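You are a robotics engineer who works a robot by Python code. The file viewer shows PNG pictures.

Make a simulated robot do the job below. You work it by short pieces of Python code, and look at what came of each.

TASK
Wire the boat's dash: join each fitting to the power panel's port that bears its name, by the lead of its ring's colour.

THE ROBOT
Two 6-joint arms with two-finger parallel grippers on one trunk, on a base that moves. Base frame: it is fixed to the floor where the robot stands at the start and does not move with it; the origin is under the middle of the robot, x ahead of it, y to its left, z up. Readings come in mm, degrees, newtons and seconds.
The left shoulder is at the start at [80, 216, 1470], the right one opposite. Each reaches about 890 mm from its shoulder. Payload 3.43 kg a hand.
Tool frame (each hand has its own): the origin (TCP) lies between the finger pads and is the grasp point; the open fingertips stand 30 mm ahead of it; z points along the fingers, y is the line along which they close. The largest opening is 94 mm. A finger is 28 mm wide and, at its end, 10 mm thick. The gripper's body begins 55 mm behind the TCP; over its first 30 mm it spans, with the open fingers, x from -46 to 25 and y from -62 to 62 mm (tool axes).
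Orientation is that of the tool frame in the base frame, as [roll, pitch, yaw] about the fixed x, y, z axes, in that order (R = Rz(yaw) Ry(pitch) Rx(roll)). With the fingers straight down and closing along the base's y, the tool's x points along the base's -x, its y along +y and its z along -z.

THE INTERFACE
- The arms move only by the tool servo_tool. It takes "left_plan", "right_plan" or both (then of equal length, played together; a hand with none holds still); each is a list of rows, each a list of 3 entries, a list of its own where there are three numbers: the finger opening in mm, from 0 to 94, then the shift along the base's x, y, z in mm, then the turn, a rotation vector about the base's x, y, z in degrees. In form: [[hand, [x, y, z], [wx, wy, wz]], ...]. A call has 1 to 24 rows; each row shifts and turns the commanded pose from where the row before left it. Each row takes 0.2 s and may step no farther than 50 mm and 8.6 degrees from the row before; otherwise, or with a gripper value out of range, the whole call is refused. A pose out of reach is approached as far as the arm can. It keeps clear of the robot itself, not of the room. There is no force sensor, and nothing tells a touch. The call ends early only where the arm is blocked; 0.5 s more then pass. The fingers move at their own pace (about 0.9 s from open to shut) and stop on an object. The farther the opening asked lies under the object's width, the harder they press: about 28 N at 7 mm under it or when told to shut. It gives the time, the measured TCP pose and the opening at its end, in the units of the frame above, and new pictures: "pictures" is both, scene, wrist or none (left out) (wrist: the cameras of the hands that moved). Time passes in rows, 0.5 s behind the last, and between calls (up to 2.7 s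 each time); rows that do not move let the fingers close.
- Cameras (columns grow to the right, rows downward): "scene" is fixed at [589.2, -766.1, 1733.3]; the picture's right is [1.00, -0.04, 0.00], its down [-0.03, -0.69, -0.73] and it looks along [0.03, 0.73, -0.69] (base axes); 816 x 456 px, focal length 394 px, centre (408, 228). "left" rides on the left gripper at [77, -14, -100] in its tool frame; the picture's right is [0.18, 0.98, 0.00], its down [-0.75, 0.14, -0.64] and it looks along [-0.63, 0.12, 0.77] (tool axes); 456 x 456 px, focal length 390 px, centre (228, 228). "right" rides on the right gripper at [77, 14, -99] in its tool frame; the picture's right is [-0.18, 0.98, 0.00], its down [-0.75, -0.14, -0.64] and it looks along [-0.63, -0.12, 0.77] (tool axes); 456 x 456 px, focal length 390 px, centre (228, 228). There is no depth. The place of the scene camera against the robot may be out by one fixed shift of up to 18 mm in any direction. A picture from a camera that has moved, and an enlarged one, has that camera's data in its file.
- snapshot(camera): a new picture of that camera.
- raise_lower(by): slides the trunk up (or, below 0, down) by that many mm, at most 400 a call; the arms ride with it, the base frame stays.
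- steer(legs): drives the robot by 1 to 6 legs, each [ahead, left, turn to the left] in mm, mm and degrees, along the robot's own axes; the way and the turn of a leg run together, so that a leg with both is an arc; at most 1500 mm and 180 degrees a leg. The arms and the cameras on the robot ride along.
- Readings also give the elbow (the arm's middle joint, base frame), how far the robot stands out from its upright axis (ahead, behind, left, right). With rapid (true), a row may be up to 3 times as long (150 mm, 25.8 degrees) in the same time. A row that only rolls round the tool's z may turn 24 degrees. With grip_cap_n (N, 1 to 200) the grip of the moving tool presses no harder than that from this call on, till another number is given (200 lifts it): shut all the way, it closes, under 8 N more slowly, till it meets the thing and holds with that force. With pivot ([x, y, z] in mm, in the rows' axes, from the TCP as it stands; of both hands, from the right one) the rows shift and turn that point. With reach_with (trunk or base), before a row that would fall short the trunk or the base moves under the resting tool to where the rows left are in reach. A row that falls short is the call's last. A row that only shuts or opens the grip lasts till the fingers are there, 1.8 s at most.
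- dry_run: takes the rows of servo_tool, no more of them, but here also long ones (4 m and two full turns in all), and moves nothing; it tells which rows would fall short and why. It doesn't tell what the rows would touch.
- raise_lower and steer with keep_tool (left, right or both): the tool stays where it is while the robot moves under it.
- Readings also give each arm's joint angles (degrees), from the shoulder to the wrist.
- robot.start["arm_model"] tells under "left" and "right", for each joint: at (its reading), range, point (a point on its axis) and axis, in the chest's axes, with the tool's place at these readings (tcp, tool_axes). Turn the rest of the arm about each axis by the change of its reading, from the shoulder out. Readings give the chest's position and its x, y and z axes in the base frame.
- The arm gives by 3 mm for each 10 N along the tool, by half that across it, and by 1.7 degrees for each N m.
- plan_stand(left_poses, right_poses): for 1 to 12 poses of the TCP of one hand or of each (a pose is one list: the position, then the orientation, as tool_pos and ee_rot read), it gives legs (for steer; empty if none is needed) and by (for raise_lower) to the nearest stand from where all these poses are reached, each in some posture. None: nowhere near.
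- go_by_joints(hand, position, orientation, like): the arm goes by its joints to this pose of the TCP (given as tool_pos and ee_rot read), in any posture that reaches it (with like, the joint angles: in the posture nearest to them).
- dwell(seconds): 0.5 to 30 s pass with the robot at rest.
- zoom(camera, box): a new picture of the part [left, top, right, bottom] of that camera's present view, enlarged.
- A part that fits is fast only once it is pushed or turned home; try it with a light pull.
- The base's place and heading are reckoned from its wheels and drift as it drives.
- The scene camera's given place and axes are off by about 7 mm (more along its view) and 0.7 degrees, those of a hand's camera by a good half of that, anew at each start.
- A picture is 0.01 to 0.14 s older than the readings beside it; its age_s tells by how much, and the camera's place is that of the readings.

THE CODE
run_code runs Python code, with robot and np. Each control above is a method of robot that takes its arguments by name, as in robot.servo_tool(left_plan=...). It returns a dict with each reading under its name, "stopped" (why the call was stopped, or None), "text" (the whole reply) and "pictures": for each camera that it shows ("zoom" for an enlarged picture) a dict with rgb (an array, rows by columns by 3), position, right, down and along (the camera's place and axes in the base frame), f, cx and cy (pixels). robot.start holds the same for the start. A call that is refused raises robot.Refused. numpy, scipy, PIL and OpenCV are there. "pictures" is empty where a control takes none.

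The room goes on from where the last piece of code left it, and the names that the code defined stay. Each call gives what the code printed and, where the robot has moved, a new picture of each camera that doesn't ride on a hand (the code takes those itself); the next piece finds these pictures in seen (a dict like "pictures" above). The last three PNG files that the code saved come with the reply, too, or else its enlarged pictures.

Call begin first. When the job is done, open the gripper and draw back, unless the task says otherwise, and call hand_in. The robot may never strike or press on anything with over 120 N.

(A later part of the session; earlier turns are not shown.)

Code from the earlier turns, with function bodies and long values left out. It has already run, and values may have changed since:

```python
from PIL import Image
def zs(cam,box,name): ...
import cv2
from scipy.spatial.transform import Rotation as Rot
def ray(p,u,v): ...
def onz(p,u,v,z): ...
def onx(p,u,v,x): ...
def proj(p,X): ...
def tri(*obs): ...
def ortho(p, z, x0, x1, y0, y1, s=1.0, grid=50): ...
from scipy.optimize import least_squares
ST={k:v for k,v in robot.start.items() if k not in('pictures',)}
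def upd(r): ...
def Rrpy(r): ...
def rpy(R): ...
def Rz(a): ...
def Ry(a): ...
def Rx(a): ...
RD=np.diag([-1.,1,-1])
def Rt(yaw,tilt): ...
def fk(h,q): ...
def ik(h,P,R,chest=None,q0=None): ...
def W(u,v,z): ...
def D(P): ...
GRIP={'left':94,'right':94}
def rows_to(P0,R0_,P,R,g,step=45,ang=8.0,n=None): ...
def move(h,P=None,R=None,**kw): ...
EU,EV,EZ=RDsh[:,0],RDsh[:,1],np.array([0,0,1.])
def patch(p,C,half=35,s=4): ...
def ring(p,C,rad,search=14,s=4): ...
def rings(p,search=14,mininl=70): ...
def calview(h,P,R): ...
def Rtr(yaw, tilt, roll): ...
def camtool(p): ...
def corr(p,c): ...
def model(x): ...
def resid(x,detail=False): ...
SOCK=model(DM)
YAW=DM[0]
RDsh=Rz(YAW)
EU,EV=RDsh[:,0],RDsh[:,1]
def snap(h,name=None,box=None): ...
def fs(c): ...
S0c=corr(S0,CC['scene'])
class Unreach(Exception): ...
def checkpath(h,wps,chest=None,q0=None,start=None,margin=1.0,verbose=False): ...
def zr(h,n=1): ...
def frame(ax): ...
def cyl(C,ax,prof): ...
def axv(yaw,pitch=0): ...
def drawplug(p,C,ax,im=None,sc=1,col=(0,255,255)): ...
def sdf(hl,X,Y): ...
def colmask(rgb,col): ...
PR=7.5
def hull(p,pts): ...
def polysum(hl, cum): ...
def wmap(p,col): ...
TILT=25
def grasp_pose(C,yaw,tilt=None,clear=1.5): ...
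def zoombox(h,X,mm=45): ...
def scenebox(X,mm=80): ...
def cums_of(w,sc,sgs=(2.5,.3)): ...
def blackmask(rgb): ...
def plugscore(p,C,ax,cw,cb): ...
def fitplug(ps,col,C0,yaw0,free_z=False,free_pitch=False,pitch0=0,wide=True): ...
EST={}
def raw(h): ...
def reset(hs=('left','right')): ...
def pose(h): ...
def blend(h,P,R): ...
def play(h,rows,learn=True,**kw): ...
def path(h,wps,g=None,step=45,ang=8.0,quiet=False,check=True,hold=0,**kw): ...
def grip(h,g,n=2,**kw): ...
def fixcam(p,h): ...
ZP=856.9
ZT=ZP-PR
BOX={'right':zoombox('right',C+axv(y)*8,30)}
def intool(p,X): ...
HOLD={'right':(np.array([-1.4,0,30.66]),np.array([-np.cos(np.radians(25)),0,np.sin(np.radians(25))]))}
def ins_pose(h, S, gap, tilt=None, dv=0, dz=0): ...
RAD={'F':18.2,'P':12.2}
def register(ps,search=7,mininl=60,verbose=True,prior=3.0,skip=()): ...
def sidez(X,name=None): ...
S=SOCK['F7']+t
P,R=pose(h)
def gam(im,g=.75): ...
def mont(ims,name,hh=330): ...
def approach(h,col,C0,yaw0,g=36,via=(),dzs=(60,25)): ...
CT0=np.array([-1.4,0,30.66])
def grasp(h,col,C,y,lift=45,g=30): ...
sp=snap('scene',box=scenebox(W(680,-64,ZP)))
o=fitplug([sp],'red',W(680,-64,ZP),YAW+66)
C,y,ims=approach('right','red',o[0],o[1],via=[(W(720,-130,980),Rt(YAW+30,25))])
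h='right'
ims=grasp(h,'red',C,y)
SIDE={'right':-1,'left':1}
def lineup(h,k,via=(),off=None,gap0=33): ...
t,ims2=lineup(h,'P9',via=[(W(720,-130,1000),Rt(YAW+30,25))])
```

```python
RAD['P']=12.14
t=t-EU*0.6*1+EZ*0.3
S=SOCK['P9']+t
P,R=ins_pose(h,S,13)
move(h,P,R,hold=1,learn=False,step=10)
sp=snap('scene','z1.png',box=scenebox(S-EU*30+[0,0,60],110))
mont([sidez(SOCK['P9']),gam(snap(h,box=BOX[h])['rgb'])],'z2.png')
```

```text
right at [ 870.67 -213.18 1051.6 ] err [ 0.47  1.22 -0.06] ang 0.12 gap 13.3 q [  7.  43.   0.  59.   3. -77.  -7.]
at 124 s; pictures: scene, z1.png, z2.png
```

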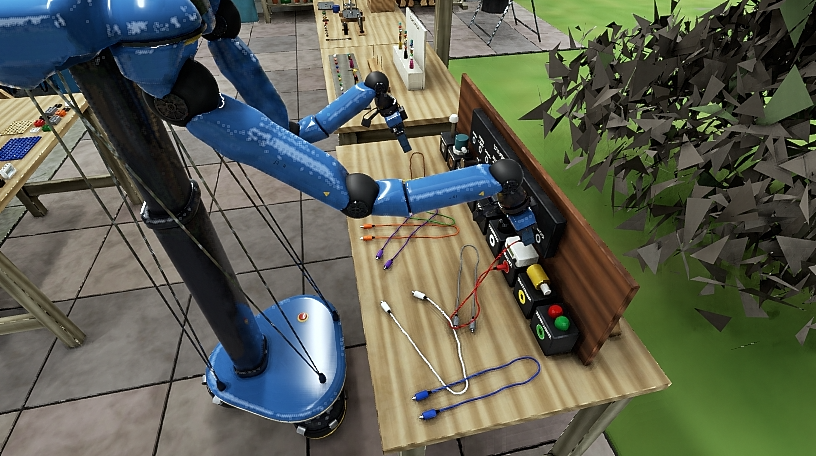

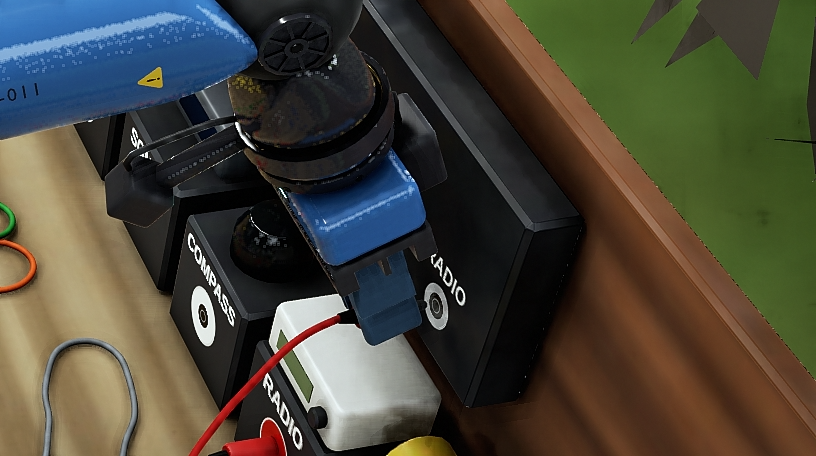

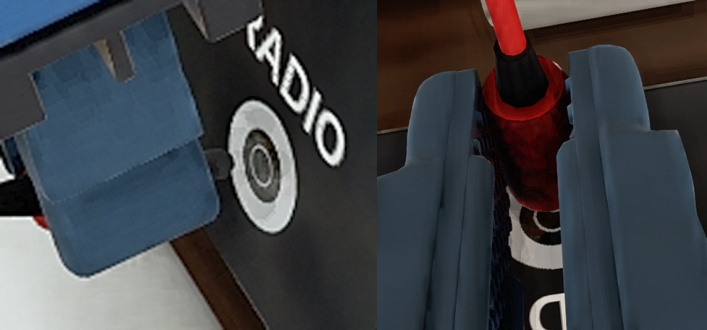

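```python
def lag(h): return float((pose(h)[0]-raw(h)[0])@EU)
def push(h,k,S,deep=-7.5):
    ims=[]
    P,R=ins_pose(h,S,0)
    move(h,*ins_pose(h,S,10),learn=False,step=10,quiet=True)
    play(h,rows_to(*pose(h),P,R,0,2.5)+[[0,[0,0,0],[0,0,0]]],learn=False)
    l0=lag(h);ims.append(gam(snap(h,box=BOX[h])['rgb']))
    if l0>6.6:
        print('lag at 0 too large',l0,D(raw(h)[0]-P));ims.append(sidez(SOCK[k]))
        move(h,*ins_pose(h,S,13),learn=False,step=5,quiet=True);return False,ims
    out=[l0]
    for gap in(deep,1.5,-0.5):
        P,R=ins_pose(h,S,gap);play(h,rows_to(*pose(h),P,R,0,2.5)+[[0,[0,0,0],[0,0,0]]]*2,learn=False)
        out.append(lag(h))
        if gap!=-0.5: ims.append(gam(snap(h,box=BOX[h])['rgb']))
    print('lag at 0, deep, pull, rest',np.round(out,1),'side',D(raw(h)[0]-P)[1:],'gap',ST[h+'_finger_gap'])
    ok=out[1]<-deep+1.6 and out[2]<-0.6
    return ok,ims
def release(h,k,S,g=30):
    grip(h,g,1);P,R=pose(h)
    move(h,P-R[:,2]*25-EU*5,R,step=12,quiet=True)
    move(h,P-R[:,2]*60-EU*30,R,hold=1,quiet=True)
    return [gam(snap(h,box=zoombox(h,S-EU*15,35))['rgb']),sidez(SOCK[k])]
ok,ims=push(h,'P9',S);print(ok)
if ok: ims+=release(h,'P9',S)
mont(ims,'z1.png',300)
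```

```text
lag at 0, deep, pull, rest [ 2.8  3.8 -3.  -1. ] side [-0.23 -1.06] gap 13.3
True
at 134 s; pictures: scene, z1.png
```

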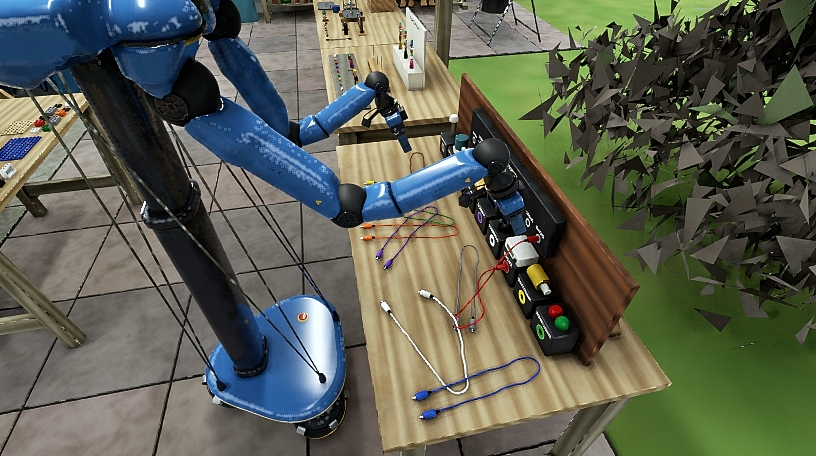

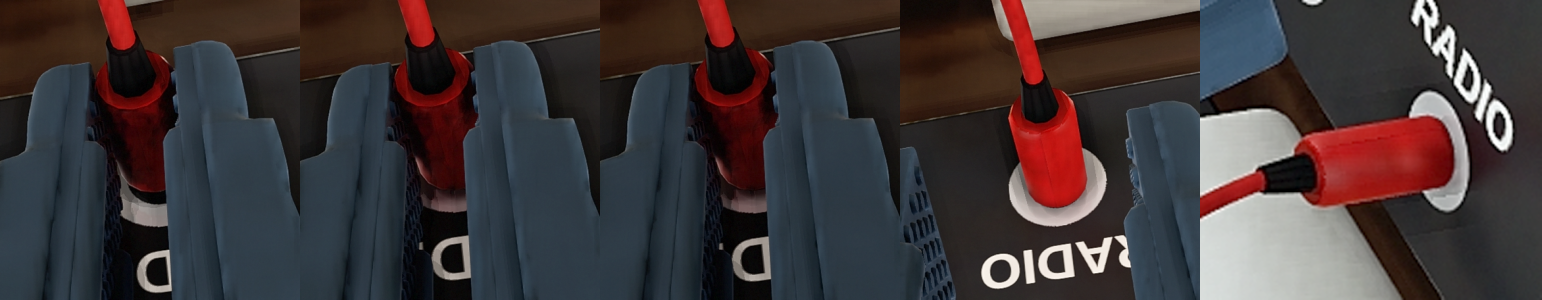

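```python
def orthoD(p,z,u0,u1,v0,v1,s=1.5,grid=50):
    Wd=int((v1-v0)*s);H=int((u1-u0)*s)
    vv=v1-np.arange(Wd)/s; uu=u1-np.arange(H)/s
    X=np.stack(np.broadcast_arrays(uu[:,None],vv[None,:],z),-1)@RDsh.T
    uv=(proj(p,X)-.5).astype(np.float32)
    im=np.ascontiguousarray(cv2.remap(p['rgb'],uv[...,0],uv[...,1],cv2.INTER_CUBIC))
    msk=(uv[...,0]>0)&(uv[...,0]<p['rgb'].shape[1]-1)&(uv[...,1]>0)&(uv[...,1]<p['rgb'].shape[0]-1)
    return im,msk
def tablemap(u0=420,u1=900,v0=-600,v1=780,s=1.1,name='map.png',z=None):
    z=ZT+3 if z is None else z
    cs=proj(S0c,np.array([W(u,v,z) for u in(u0,u1) for v in(v0,v1)]));lo=np.clip(cs.min(0)-4,0,[816,456]);hi=np.clip(cs.max(0)+4,0,[816,456])
    out=None;bw,bh=204,114
    for y0 in np.arange(lo[1],hi[1],bh-6):
        for x0 in np.arange(lo[0],hi[0],bw-6):
            yy=min(y0,456-bh);xx=min(x0,816-bw)
            p=snap('scene',box=[xx,yy,xx+bw,yy+bh]);im,m=orthoD(p,z,u0,u1,v0,v1,s)
            if out is None: out=im*0
            out[m]=im[m]
    H=out.shape[0]
    for u in range(int(np.ceil(u0/50))*50,int(u1)+1,50):
        r=int((u1-u)*s);cv2.putText(out,str(u),(2,r+4),0,0.38,(0,255,255),1)
        for v in range(int(np.ceil(v0/50))*50,int(v1)+1,50): cv2.circle(out,(int((v1-v)*s),r),1,(0,255,255),-1)
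    for v in range(int(np.ceil(v0/50))*50,int(v1)+1,50):
        if s>1.4 or v%100==0: cv2.putText(out,str(v),(int((v1-v)*s)-12,H-4),0,0.38,(0,255,255),1)
    Image.fromarray(out).save(name)
move('right',W(700,-330,1120),Rt(YAW,40))
tablemap()
snap('scene','z1.png',box=[400,235,560,345]);
```

```text
right at [ 699.68 -329.21 1120.2 ] err [-0.32  0.79  0.2 ] ang 0.12 gap 30.5 q [ 27.  17.   0. 110.  17. -91. -21.]
at 135 s; pictures: scene, map.png, z1.png
```

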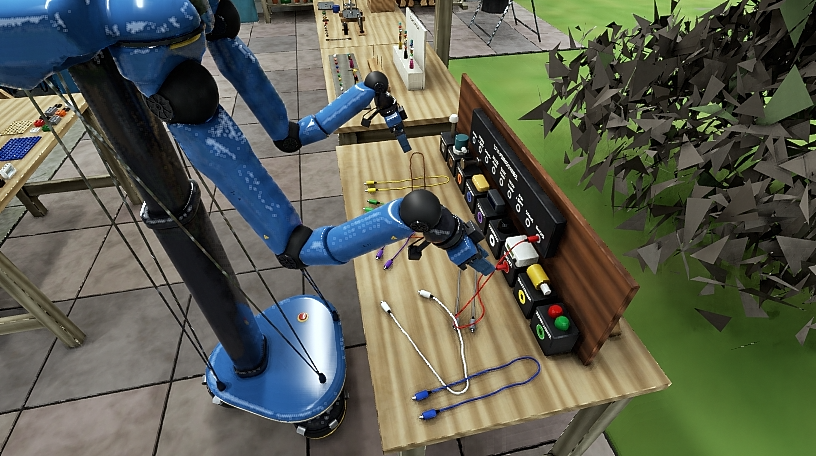

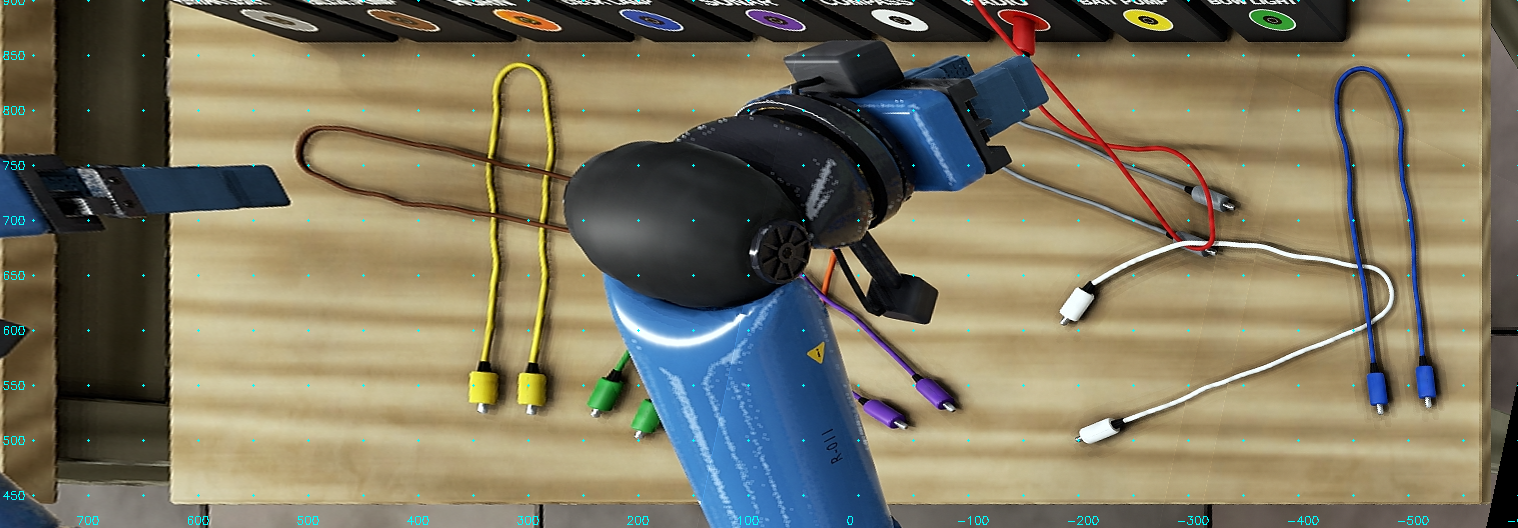

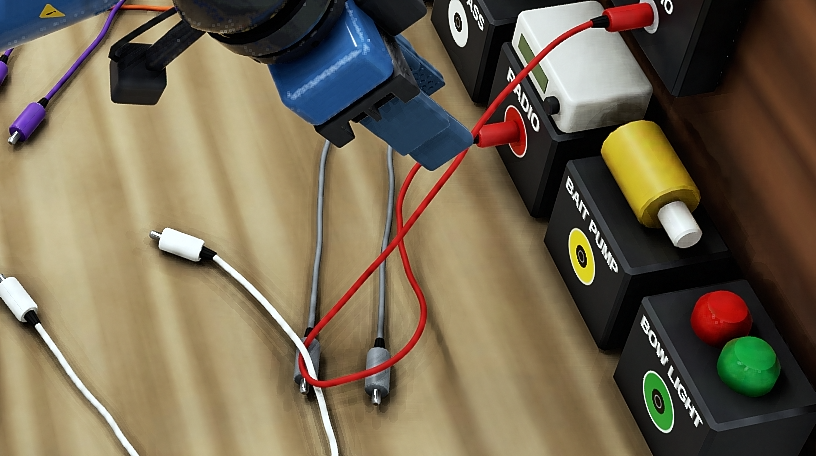

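```python
ODO=[np.eye(3),np.zeros(3)]
LAST={}
def upd(r):
    for k,v in r.items():
        if k!='pictures': LAST[k]=v
    applyodo()
    if r.get('stopped'): print('STOPPED:',r['stopped'])
    return r
def applyodo():
    Ro,to=ODO
    for k,v in LAST.items():
        if k.endswith('_tool_pos') or k.endswith('_elbow') or k=='chest position': v=(Ro@np.array(v)+to).tolist()
        elif k.endswith('_ee_rot'): v=rpy(Ro@Rrpy(v)).tolist()
        elif k=='chest axes': v=(np.array(v)@Ro.T).tolist()
        ST[k]=v
LAST.update(ST)
def play(h,rows,learn=True,**kw):
    r=None;Ro=ODO[0]
    for i in range(0,len(rows),24):
        rr=[[float(g),(Ro.T@np.array(dp,float)).tolist(),(Ro.T@np.array(w,float)).tolist()] for g,dp,w in rows[i:i+24]]
        z0=ST['chest position'][2]
        r=upd(robot.servo_tool(**{h+'_plan':rr},**kw))
        e=EST[h];L=0
        for g,dp,w in rows[i:i+24]:
            e[0]=e[0]+dp;e[1]=Rot.from_rotvec(np.radians(w)).as_matrix()@e[1];L+=np.linalg.norm(dp)+3*np.linalg.norm(w)
        if r.get('stopped'): reset([h]);break
        if learn and L>8: blend(h,*raw(h))
    GRIP[h]=rows[-1][0]
    return r
def basepos(): return D(ST['chest position'])
def drive(u=None,v=None):
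    c=basepos();A=np.array(ST['chest axes']);hd=np.degrees(np.arctan2(A[0,1],A[0,0]))
    d=RDsh@np.array([0 if u is None else u-c[0],0 if v is None else v-c[1],0]);l=A@d
    r=upd(robot.steer(legs=[[float(l[0]),float(l[1]),float(YAW-hd) if abs(YAW-hd)>0.7 else 0.]]))
    upd(robot.dwell(seconds=0.7));reset();print('base at',basepos())
    return r
def trunk(z,keep=None):
    by=z-ST['chest position'][2]
    r=upd(robot.raise_lower(by=float(by),**({'keep_tool':keep} if keep else {})));reset();print('trunk',ST['chest position'][2])
def relocalize(ps,search=14,yaw=True):
    obs=[]
    for p in ps:
        for k,r in rings(p,search,72).items():
            if abs(r['r']-RAD[k[0]])<1.5: obs.append((p,k,r,(r['X']-p['position'])@p['along']))
    if len(obs)<2: print('too few rings',[o[1] for o in obs]);return
    c=np.mean([SOCK[o[1]] for o in obs],0)
    def f(x):
        out=[]
        for p,k,r,dep in obs:
            X=Rz(x[3])@(SOCK[k]-c)+c+x[:3];sc=p['f']/dep
            out+=list((proj(p,X)-r['uv'])/sc/0.5);d2=(X-p['position'])@p['along']
            out.append((r['r']*d2/dep-RAD[k[0]])/(0.1 if r['inl']>84 else .3))
        return np.r_[out,x[:3]/[10,10,1.5],x[3]/(1. if yaw else .01)]
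    s=least_squares(f,np.zeros(4),loss='soft_l1',f_scale=2);x=s.x
    print('reloc',[o[1] for o in obs],D(x[:3]),'yaw %.2f'%x[3],'rms %.2f'%np.sqrt((s.fun**2).mean()))
    Ri=Rz(-x[3]);tt=np.r_[x[:2],0];ti=c-Ri@(c+tt)
    ODO[0],ODO[1]=Ri@ODO[0],Ri@ODO[1]+ti
    for e in EST.values(): e[0]=Ri@e[0]+ti;e[1]=Ri@e[1]
    applyodo()
def parkpose(h):
    c=basepos();s=1 if h=='left' else -1
    return W(c[0]+270,c[1]+s*560,1060),Rt(YAW+s*50,35)
move('left',W(660,300,1080),Rt(YAW,35))
move('right',W(660,-200,1080),Rt(YAW,35))
print(basepos())
drive(170,0)
pl=snap('left');pr=snap('right');relocalize([pl,pr])
mont([pl['rgb'][::-1,::-1],pr['rgb'][::-1,::-1]],'z1.png')
print(ST['text'])
```

```text
left at [ 659.93  299.08 1081.3 ] err [-0.07 -0.92  1.3 ] ang 0.32 gap 94.1 q [  1.   5.   0. 121.   1. -91.  -2.]
right at [ 659.56 -199.54 1079.6 ] err [-0.44  0.46 -0.4 ] ang 0.32 gap 30.5 q [ 10.   6.   0. 120.   5. -91.  -7.]
[ 114.03   73.12 1447.7 ]
base at [ 170.42   -0.22 1446.8 ]
reloc ['P1', 'F2', 'P2', 'F3', 'P3', 'F4', 'F7', 'F8', 'P8', 'F9'] [-1.72  0.19  0.65] yaw -0.27 rms 0.83
t: 140.0
left_tool_pos: [665.1, 345.3, 1082.2]
left_ee_rot: [179.8, 35.4, -170.4]
left_finger_gap: 94.1
left_joint angles: [1.4, 5.2, 0.0, 121.3, 0.9, -91.3, -1.5]
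left_elbow: [273.8, 270.7, 1086.9]
right_tool_pos: [751.5, -145.8, 1078.7]
right_ee_rot: [-179.9, 35.0, -170.4]
right_finger_gap: 30.5
right_joint angles: [9.6, 5.7, 0.0, 120.3, 5.2, -91.2, -7.5]
right_elbow: [353.1, -169.1, 1089.1]
trunk travel left (down, up): [-779.0, 61.0]
robot x, y, heading: [165.0, 30.7, 10.0]
stands out: [575.0, 350.0, 343.0, 346.0]
chest position: [167.9, 29.2, 1446.8]
chest axes: [[0.9848, 0.1739, -0.0003], [-0.1739, 0.9848, 0.0003], [0.0004, -0.0003, 1.0]]
at 140 s; pictures: scene, z1.png
```

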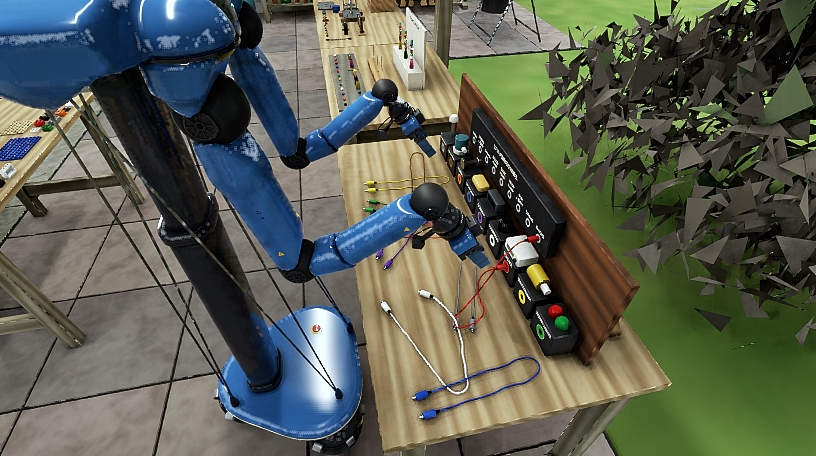

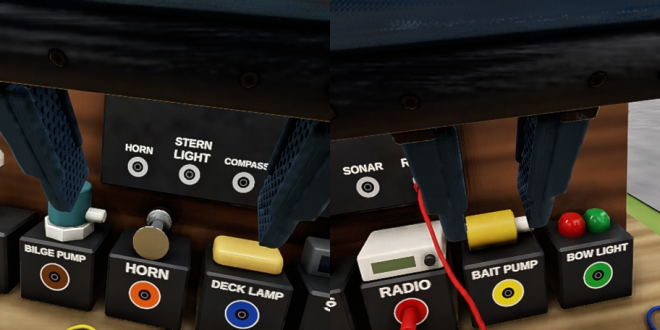

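```python
print(parkpose('right'), checkpath('right',[parkpose('right')]))
move('right',*parkpose('right'))
tablemap(v0=-570,v1=630,s=1.25)
```

```text
(array([ 533.  , -478.93, 1060.  ]), array([[-0.63,  0.64,  0.44],
       [ 0.53,  0.77, -0.37],
       [-0.57,  0.  , -0.82]])) (True, 'ok', array([ 66.34,  -6.74,   0.  , 130.42,   9.1 , -89.72, -13.27]))
right at [ 444.79 -565.79 1059.7 ] err [ 2.46 -2.05 -0.3 ] ang 0.35 gap 30.5 q [ 66.  -6.   0. 130.   9. -90. -13.]
at 143 s; pictures: scene, map.png
```

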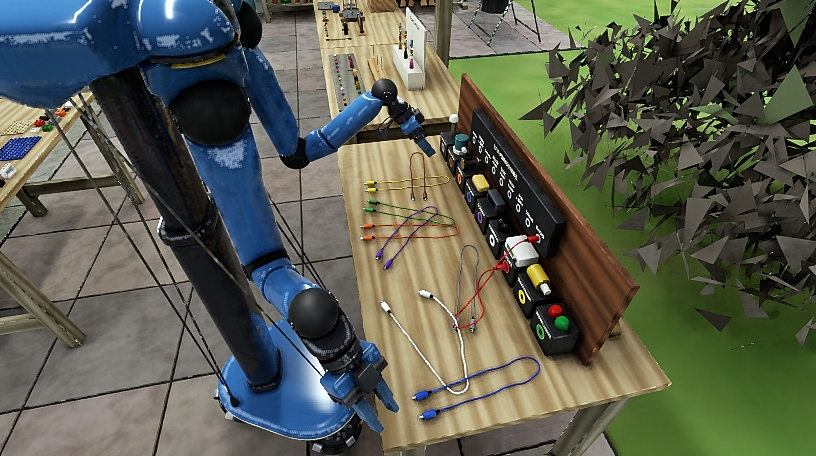

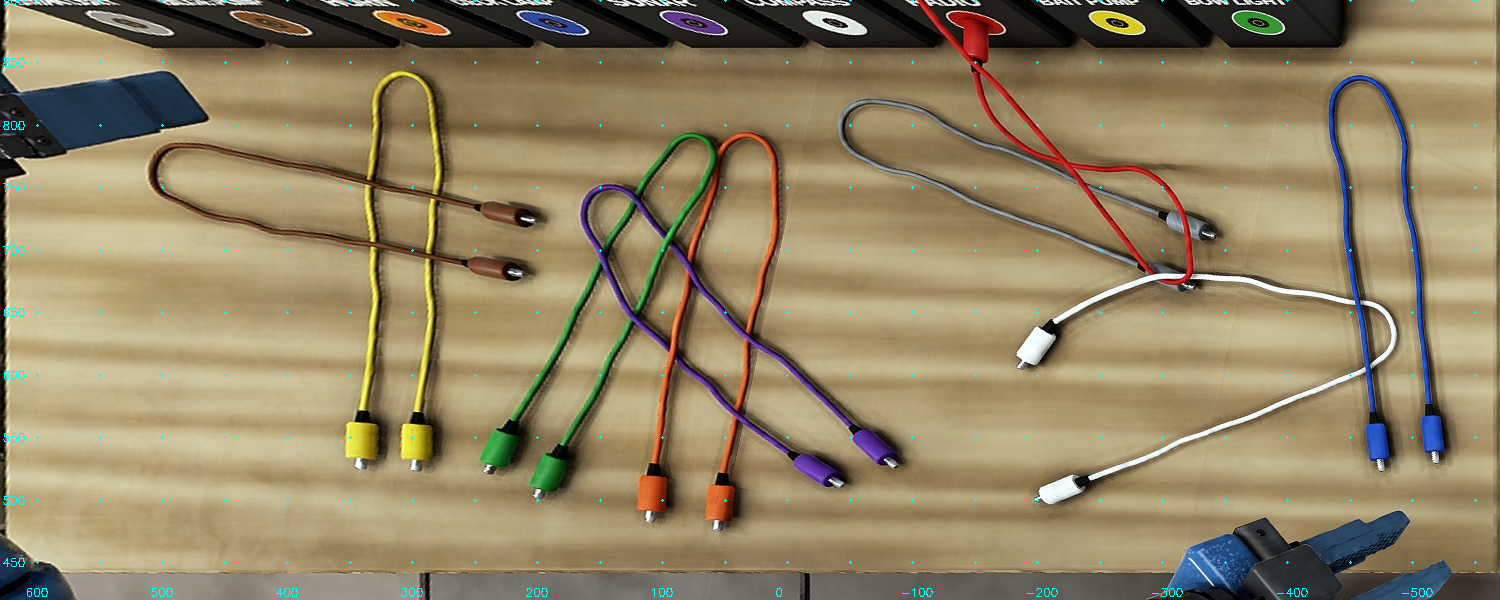

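```python
ZP=856.7;ZT=ZP-PR
trunk(1340)
h='left'
A=W(795.5,-46,ZT+2);Rl=Rt(YAW-15,3)
path(h,[(W(730,60,960),Rt(YAW-10,20)),(A+[0,0,28+45],Rl)],g=24,hold=1)
def cableview(h,A,Rg,r=60,g=24):
    p=snap(h);a=D(A);im,_=orthoD(p,A[2],a[0]-r,a[0]+r,a[1]-r,a[1]+r,3)
    for s in(-1,1):
        pts=np.array([[14,s*g/2,0],[14,s*(g/2+10),0],[-14,s*(g/2+10),0],[-14,s*g/2,0]])@Rg.T+A
        d=D(pts);cv2.polylines(im,[np.c_[(a[1]+r-d[:,1])*3,(a[0]+r-d[:,0])*3].round().astype(np.int32)],True,(0,255,255),1)
    cv2.circle(im,(r*3,r*3),2,(0,255,255),-1)
    return [p['rgb'][::-1,::-1],im]
mont(cableview(h,A,Rl),'z1.png',360)
```

```text
trunk 1343.0
left at [796.04 -46.92 926.8 ] err [ 0.54 -0.92  2.6 ] ang 0.41 gap 24.5 q [-26.  43.   0.  58.  -0. -98.  10.]
at 148 s; pictures: scene, z1.png
```

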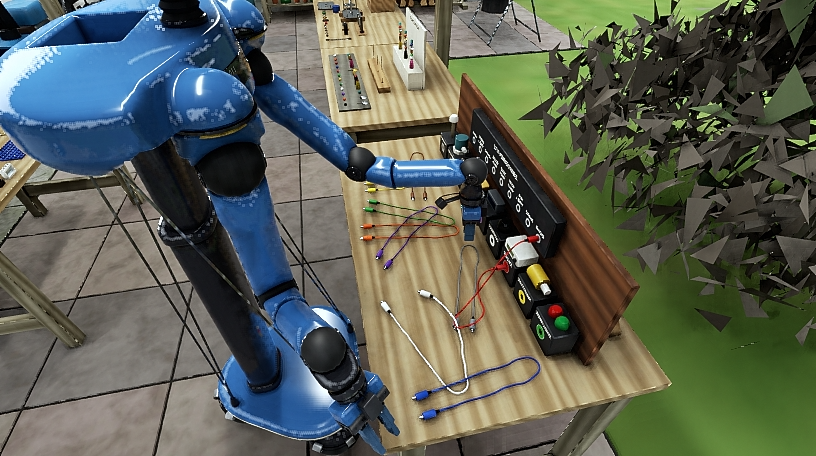

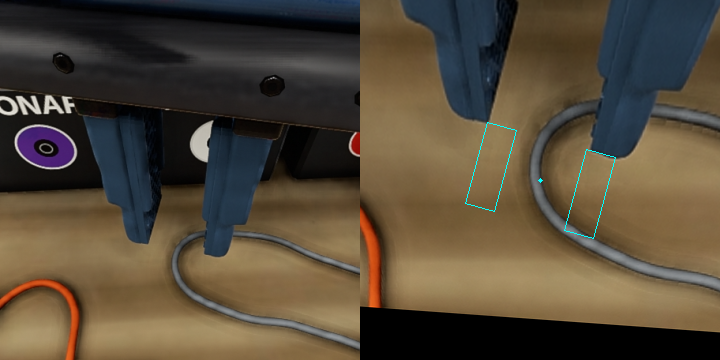

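```python
def pinch(h,A,Rg,g=30,lift=25,sink=0.4):
    # lowest finger corner goes to the table top
    low=max((np.array([x,y_,30])@Rg.T)[2]*-1 for x in(-14,14) for y_ in(-5,5))
    P=A-Rg[:,2]*30;P[2]=ZT-sink+low
    move(h,P+[0,0,14],Rg,g=g,hold=1,quiet=True,step=20)
    ims=cableview(h,A,Rg,g=g)[1:]
    move(h,P,Rg,step=5,hold=1,learn=False)
    grip(h,0,1);print('gap',grip(h,0,1))
    move(h,P+[0,0,lift],Rg,step=10,hold=1,quiet=True);print('gap',ST[h+'_finger_gap'])
    ims.append(snap(h,box=zoombox(h,P+[0,0,lift-28],45))['rgb'][::-1,::-1])
    return ims
A=W(799,-46,ZT+2);Rl=Rt(YAW-12,0)
ims=pinch(h,A,Rl)
ims.append(snap('scene',box=scenebox(A))['rgb'])
mont(ims,'z1.png',360)
```

```text
left at [800.06 -45.98 880.2 ] err [1.06 0.02 1.4 ] ang 0.17 gap 30.3 q [-26.  47.   0.  43.   0. -90.  13.]
gap 3.0
gap 3.0
at 152 s; pictures: scene, z1.png
```

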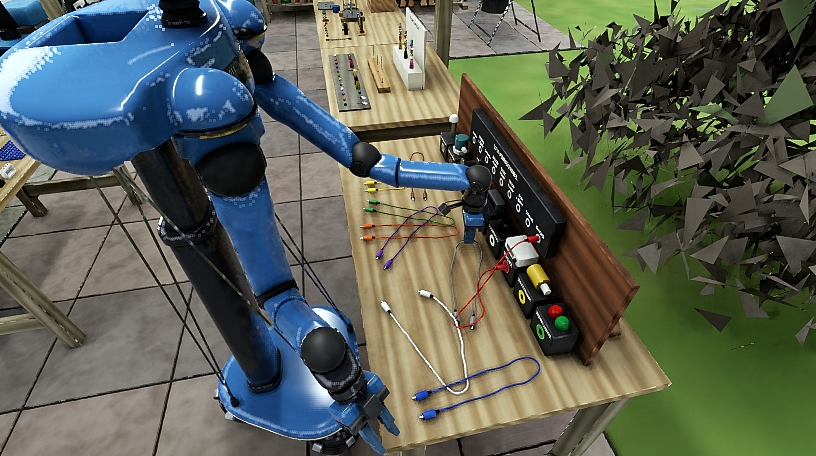

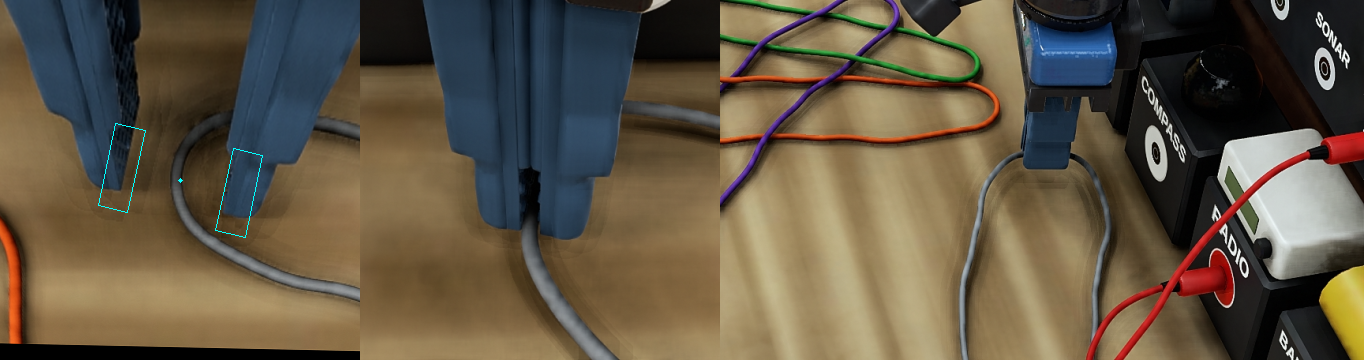

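```python
move(h,W(770,30,940),Rt(YAW-12,5),step=20)
i1=snap('scene',box=[400,215,580,345])['rgb'];print(ST['left_finger_gap'])
move(h,W(750,110,1000),Rt(YAW-12,15),step=20)
i2=snap('scene',box=[400,215,580,345])['rgb'];print(ST['left_finger_gap'])
mont([i1,i2],'z1.png',400)
```

```text
left at [770.94  29.58 941.4 ] err [ 0.94 -0.42  1.4 ] ang 0.14 gap 3.0 q [ -20.   32.    0.   80.   -1. -108.    7.]
3.0
left at [ 749.49  109.11 1001.1 ] err [-0.51 -0.89  1.1 ] ang 0.30 gap 3.0 q [ -12.   25.    0.  104.    0. -114.   -0.]
3.0
at 155 s; pictures: scene, z1.png
```

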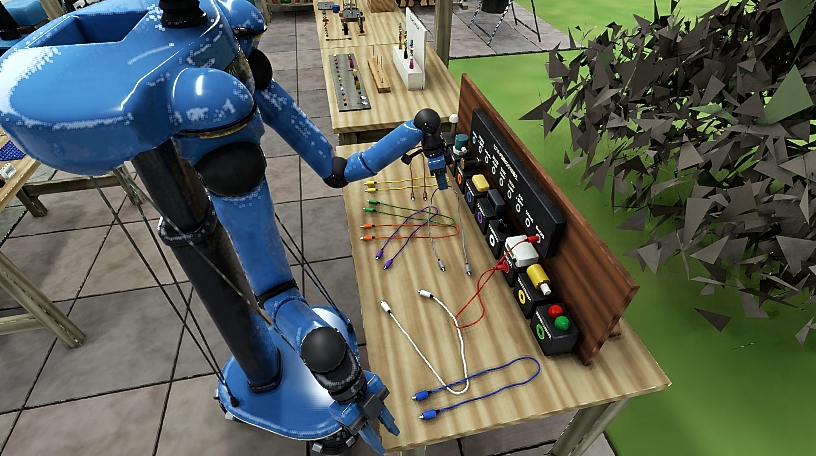

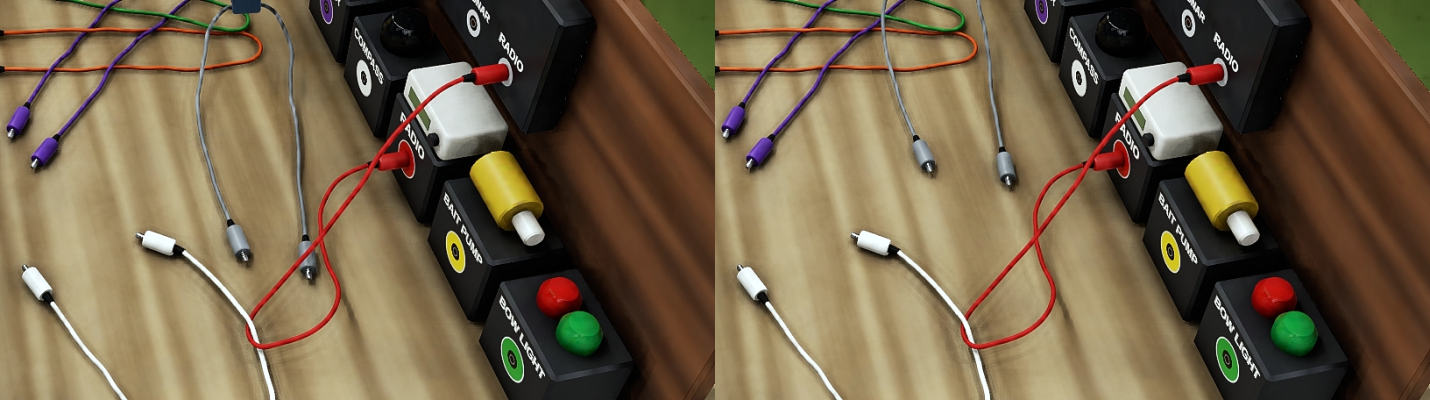

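```python
move(h,W(750,40,1040),Rt(YAW-12,25),step=25)
trunk(1495)
P,R=pose(h)
move(h,W(740,40,1255),Rt(YAW-5,30),step=25)
i1=snap('scene',box=[330,90,600,330])['rgb']
Rlay=Rz(YAW)@Ry(-25)@Rz(90)@RD
print(checkpath(h,[(W(760,300,1255),Rz(YAW)@Ry(-30)@Rz(40)@RD),(W(790,560,1255),Rlay),(W(790,560,1190),Rlay),(W(640,535,1080),Rlay),(W(470,505,890),Rz(YAW)@Ry(-10)@Rz(90)@RD)]))
mont([i1],'z1.png',456)
```

```text
left at [ 751.54   39.58 1040.4 ] err [ 1.54 -0.42  0.4 ] ang 0.34 gap 2.8 q [ -21.   26.    0.  108.   -4. -110.    6.]
trunk 1491.7
Traceback (most recent call last):
  File "code44", line 5, in <module>
    move(h,W(740,40,1255),Rt(YAW-5,30),step=25)
    ~~~~^^^^^^^^^^^^^^^^^^^^^^^^^^^^^^^^^^^^^^^
  File "code8", line 30, in move
    def move(h,P=None,R=None,**kw): return path(h,[(P,R)],**kw)
                                           ~~~~^^^^^^^^^^^^^^^^
  File "code26", line 29, in path
    if not ok: raise Unreach(msg)
               ^^^^^^^^^^^^^^^^^^
Unreach: fails at [ 740.   40. 1255.] q=[ -23.   29.    0.  116.  -10. -115.   11.] e=2.8
at 158 s; pictures: scene
```

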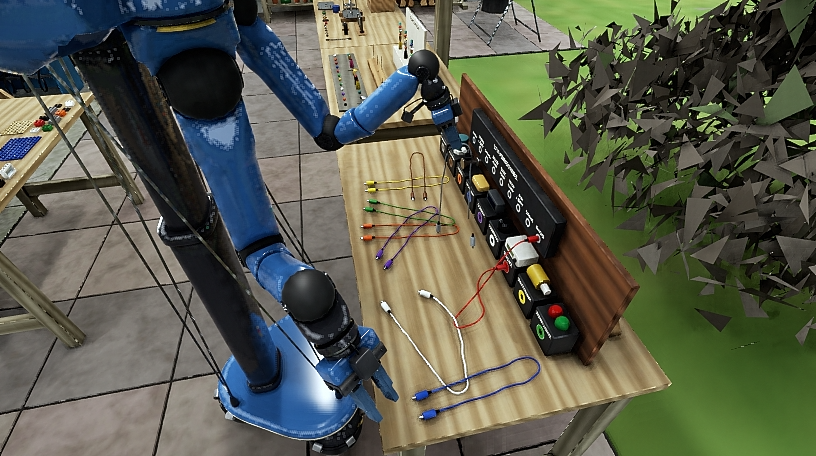

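```python
def Rlean(az,tilt,yaw): return Rz(YAW+az)@Ry(-tilt)@Rz(yaw-az)@RD
move(h,W(745,40,1235),Rlean(-15,36,-5),step=25)
wp=[(W(765,300,1235),Rlean(10,36,45)),(W(785,560,1235),Rlean(30,25,85))]
lay=[(W(790,560,1170),Rlean(30,20,85)),(W(700,545,1110),Rlean(30,22,90)),(W(590,528,1010),Rlean(30,18,95)),(W(490,512,895),Rlean(30,12,95))]
print(checkpath(h,wp+lay))
path(h,wp,step=25,ang=5)
upd(robot.dwell(seconds=2))
snap('scene','z1.png',box=[320,40,560,200]);
```

```text
left at [ 744.97   40.3  1236.2 ] err [-0.03  0.3   1.2 ] ang 0.18 gap 3.0 q [ -21.   24.    0.  118.   -4. -106.   14.]
(True, 'ok', array([ 53.42,  -1.73,   0.  ,  92.42,   4.9 , -79.72,  40.82]))
left at [ 785.76  561.25 1234.6 ] err [ 0.76  1.25 -0.4 ] ang 0.43 gap 3.0 q [  33.   43.    0.   84.    1. -102.   52.]
at 171 s; pictures: scene, z1.png
```

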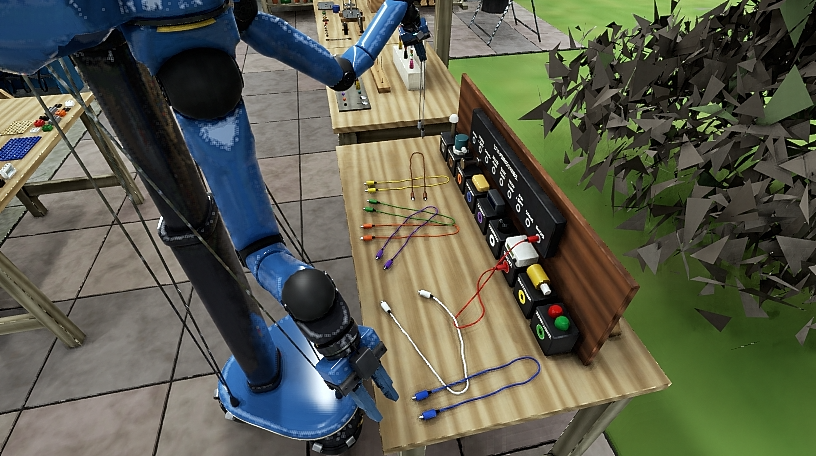

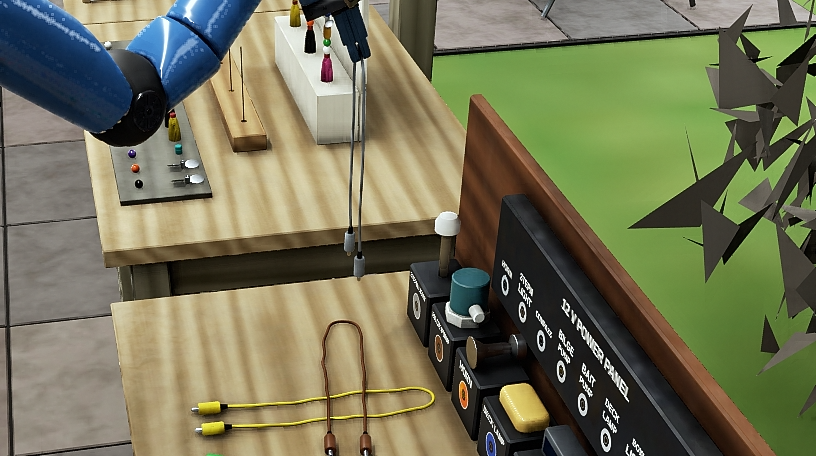

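```python
def lay(h,T,E,az=30,zs=1215,yawoff=90,tilts=(25,24,18,10)):
    # T: touch-down point (u,v); E: where the loop ends
    T=np.array(T,float);E=np.array(E,float);d=T-E;yaw=np.degrees(np.arctan2(d[1],d[0]))+yawoff
    wps=[]
    for f,z,tl in ((0,zs,tilts[0]),(0.06,1165,tilts[0]),(.34,1105,tilts[1]),(.68,1000,tilts[2]),(1,893,tilts[3])):
        q=T-f*d;R=Rlean(az,tl,yaw);P=W(q[0],q[1],z)-np.r_[R[:2,2]*28,0];wps.append((P,R))
    return wps
wps=lay(h,(705,520),(462,395),az=25)
print(checkpath(h,wps))
path(h,wps[:1],step=20,ang=5);upd(robot.dwell(seconds=1))
path(h,wps[1:3],step=15,ang=5)
i1=snap('scene',box=[320,90,480,210])['rgb']
path(h,wps[3:],step=20,ang=5)
i2=snap('scene',box=[320,90,480,210])['rgb']
mont([i1,i2],'z1.png',400)
```

```text
(True, 'ok', array([ 42.78, -17.95,   0.  , 107.24,   3.15, -79.79,  73.79]))
left at [ 693.94  515.93 1214.1 ] err [-0.33  0.93 -0.9 ] ang 0.54 gap 3.0 q [  36.   29.    0.  109.    5. -112.   84.]
left at [ 611.81  472.1  1104.5 ] err [-0.25 -0.59 -0.5 ] ang 0.56 gap 3.0 q [  38.    7.    0.  118.    5. -102.   82.]
  est reset left [34.7  16.54 49.7 ] [ 2.23 -2.96  0.27]
left at [492.3  409.49 942.7 ] err [34.7  16.54 49.7 ] ang 3.72 gap 3.0 q [ 41. -14.   0. 113.   4. -85.  76.]
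t: 179.3
left_tool_pos: [413.9, 490.3, 942.7]
left_ee_rot: [-166.3, -0.4, -52.9]
left_finger_gap: 3.0
left_joint angles: [41.4, -14.5, 0.0, 113.0, 3.7, -85.4, 75.8]
left_elbow: [175.1, 212.1, 1134.8]
left hand out of reach, approached as far as the arm can: row 11 (row 11: the arm would meet the robot's body; short by 6.0 mm and 0.0 degrees)
right_tool_pos: [529.1, -479.8, 1105.2]
right_ee_rot: [179.6, 35.1, 139.5]
right_finger_gap: 30.5
right_joint angles: [66.5, -6.2, 0.0, 129.9, 9.4, -89.8, -13.2]
right_elbow: [281.5, -164.6, 1128.2]
left joints allow a turn about the tool's z of: [240.0, -90.0]
trunk travel left (down, up): [-824.0, 16.0]
robot x, y, heading: [165.0, 30.2, 10.0]
stands out: [370.0, 350.0, 454.0, 603.0]
chest position: [166.4, 29.9, 1491.8]
chest axes: [[0.9847, 0.174, 0.0], [-0.174, 0.9847, 0.0001], [0.0, 0.0, 1.0]]
Traceback (most recent call last):
  File "code46", line 14, in <module>
    path(h,wps[3:],step=20,ang=5)
    ~~~~^^^^^^^^^^^^^^^^^^^^^^^^^
  File "code26", line 42, in path
    print(r['text']); raise Unreach('fell short')
                      ^^^^^^^^^^^^^^^^^^^^^^^^^^^
Unreach: fell short
at 179 s; pictures: scene, 324_zoom.png
```

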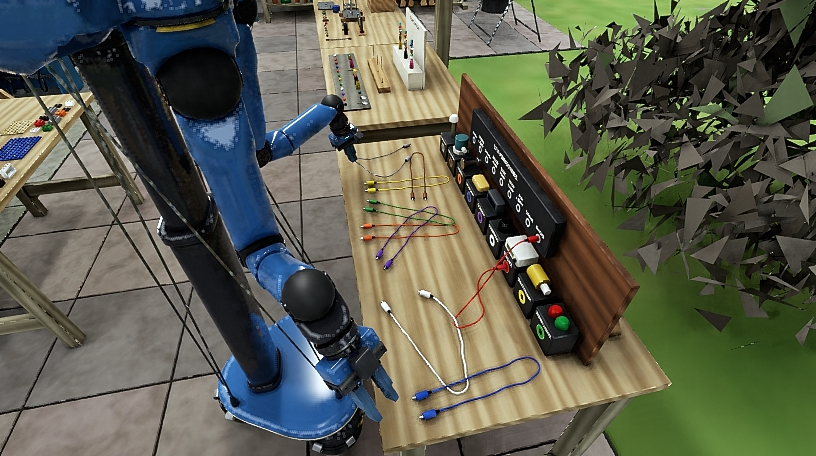

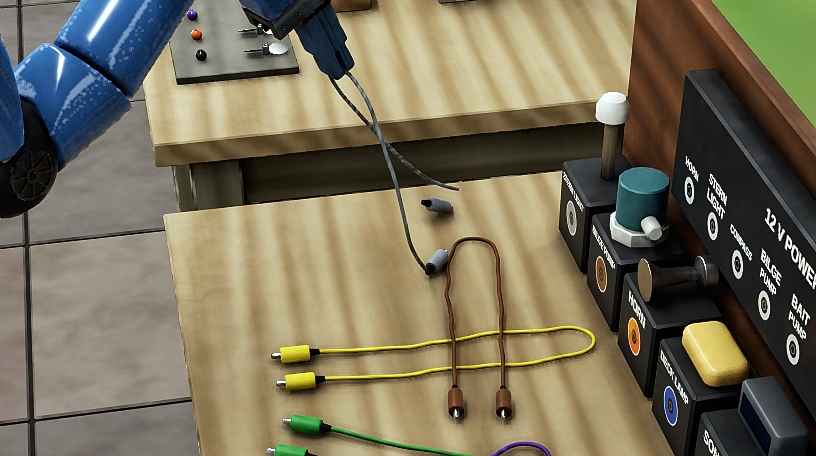

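```python
def dry(h,wps):
    P0,R0_=pose(h);rows=[];Ro=ODO[0]
    for P,R in wps:
        if P is None: P=P0
        if R is None: R=R0_
        rows.append([float(GRIP[h]),(Ro.T@(np.array(P)-P0)).tolist(),(Ro.T@np.degrees(Rot.from_matrix(R@R0_.T).as_rotvec())).tolist()]);P0,R0_=np.array(P,float),R
    return robot.dry_run(**{h+'_plan':rows})
wp=[(W(490,410,895),Rlean(25,3,115))]
r=dry(h,wp);print({k:v for k,v in r.items()})
r=dry(h,[wps[-1]]);print({k:v for k,v in r.items()})
snap('scene','z1.png',box=[320,110,460,200]);
```

```text
{'stopped': None, 'text': 'every row is in reach', 'every row is in reach': '', 'pictures': {}}
{'stopped': None, 'text': "left hand would fall short: row 1 (row 1: the arm would meet the robot's body; short by 62.0 mm and 4.0 degrees; no clear posture reaches the last pose from here; it does with the base -71.0 mm ahead and 71.0 to the left; it does with the tool turned by [-15.0, 2.0, -2.0] degrees about the base axes; with reach_with the robot looks for a place from which the rows are in reach)", 'left hand would fall short': "row 1 (row 1: the arm would meet the robot's body; short by 62.0 mm and 4.0 degrees; no clear posture reaches the last pose from here; it does with the base -71.0 mm ahead and 71.0 to the left; it does with the tool turned by [-15.0, 2.0, -2.0] degrees about the base axes; with reach_with the robot looks for a place from which the rows are in reach)", 'pictures': {}}
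at 179 s; pictures: scene, z1.png
```

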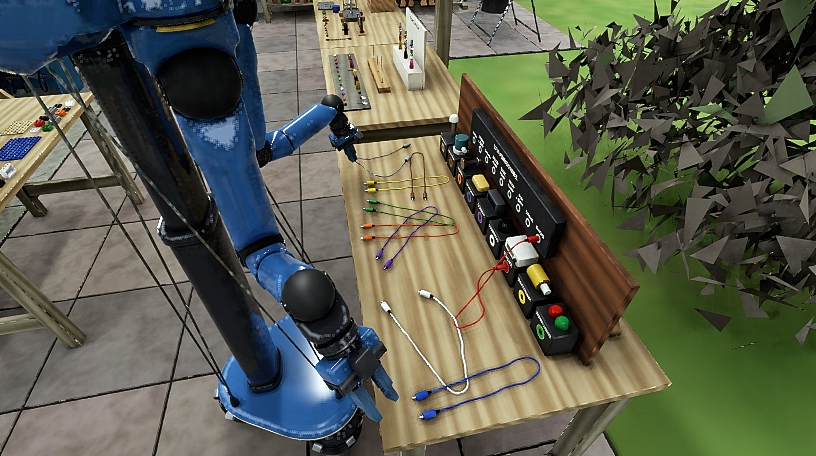

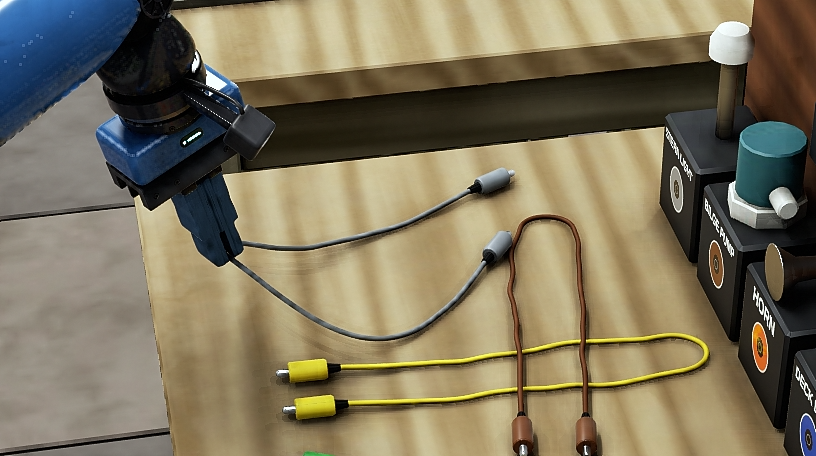

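```python
_cp=checkpath
def path(h,wps,g=None,step=45,ang=8.0,quiet=False,check=True,hold=0,**kw):
    P0,R0_=pose(h)
    if check:
        ok,msg,_=checkpath(h,wps)
        if not ok: raise Unreach(msg)
        if sum(np.linalg.norm(P-P0) for P,R in wps if P is not None)>40:
            r=dry(h,wps)
            if 'every row' not in r['text']: raise Unreach(r['text'])
    rows=[]
    if g is None: g=GRIP[h]
    for P,R in wps:
        if P is None: P=P0
        if R is None: R=R0_
        rows+=rows_to(P0,R0_,P,R,g,step,ang); P0,R0_=np.array(P,float),R
    rows+=[[float(g),[0,0,0],[0,0,0]]]*hold
    r=play(h,rows,**kw)
    p,rr=raw(h)
    e=D(p-P0); ea=np.degrees(Rot.from_matrix(rr@R0_.T).magnitude())
    if not quiet or np.linalg.norm(e)>4 or ea>1.5: print(h,'at',D(p),'err',e,'ang %.2f'%ea,'gap',ST[h+'_finger_gap'],'q',np.round(ST[h+'_joint angles']))
    if np.linalg.norm(e)>15 or ea>6 or r.get('stopped') or 'out of reach' in r['text']:
        print([l for l in r['text'].split('\n') if 'reach' in l or 'stop' in l]);reset([h]); raise Unreach('fell short')
    return r
move(h,W(480,440,886),Rlean(25,0,115),step=15)
grip(h,26,1)
move(h,W(490,440,960),Rlean(25,0,115),step=25)
move(h,W(560,470,1000),Rlean(25,10,60))
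tablemap(v0=150,v1=640,s=1.6)
```

```text
left at [480.76 443.   886.4 ] err [0.76 3.   0.4 ] ang 0.17 gap 3.0 q [ 44.  -5.   0.  95.   0. -90.  70.]
left at [491.17 439.81 959.9 ] err [ 1.17 -0.19 -0.1 ] ang 0.20 gap 26.0 q [  43.   -4.    0.  108.    0. -103.   71.]
left at [ 559.79  469.81 1001.3 ] err [-0.21 -0.19  1.3 ] ang 0.08 gap 26.0 q [  41.    3.    0.  106.    3. -100.   20.]
at 185 s; pictures: scene, map.png
```

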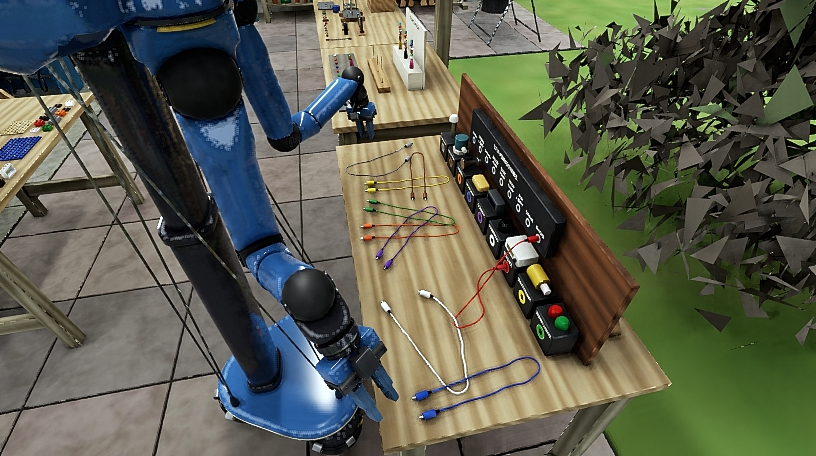

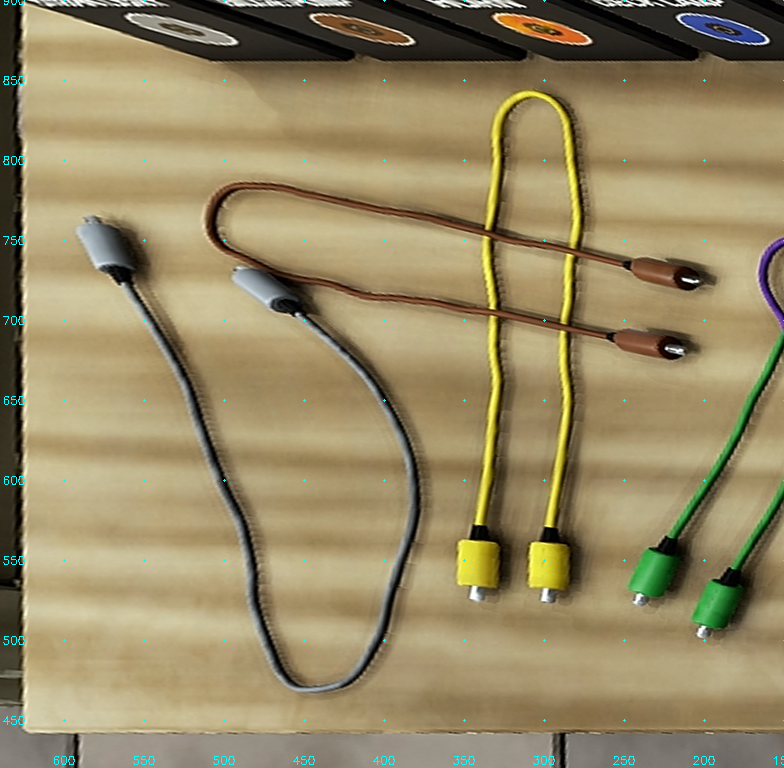

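```python
def ready(h,z=1080):
    c=basepos();s=1 if h=='left' else -1
    return W(c[0]+500,c[1]+s*230,z),Rt(YAW,35)
def goready(h,z=None,g=None):
    z=ST['chest position'][2]-370 if z is None else z
    move(h,*ready(h,z),quiet=True,g=g)
def reloc():
    ps=[snap('left'),snap('right')];relocalize(ps)
goready('left',1090,60);goready('right',1090,60)
drive(170,-150);reloc()
trunk(1390)
h='right'
A=W(826,-478,ZT+2);Rl=Rt(YAW+28,0)
path(h,[(W(760,-470,980),Rt(YAW+15,20)),(A+[0,0,28+50],Rl)],g=26,hold=1)
mont(cableview(h,A,Rl,g=26),'z1.png',360)
```

```text
base at [ 169.85 -145.13 1491.6 ]
reloc ['F3', 'P3', 'F4', 'P4', 'F5', 'P5', 'F6', 'F8', 'F9'] [1.65 1.65 0.07] yaw 0.10 rms 1.08
trunk 1388.9
right at [ 826.21 -478.07  929.1 ] err [ 0.21 -0.07 -0.1 ] ang 0.50 gap 26.5 q [ 12.  42.   0.  53.   0. -95. -39.]
at 196 s; pictures: scene, z1.png
```

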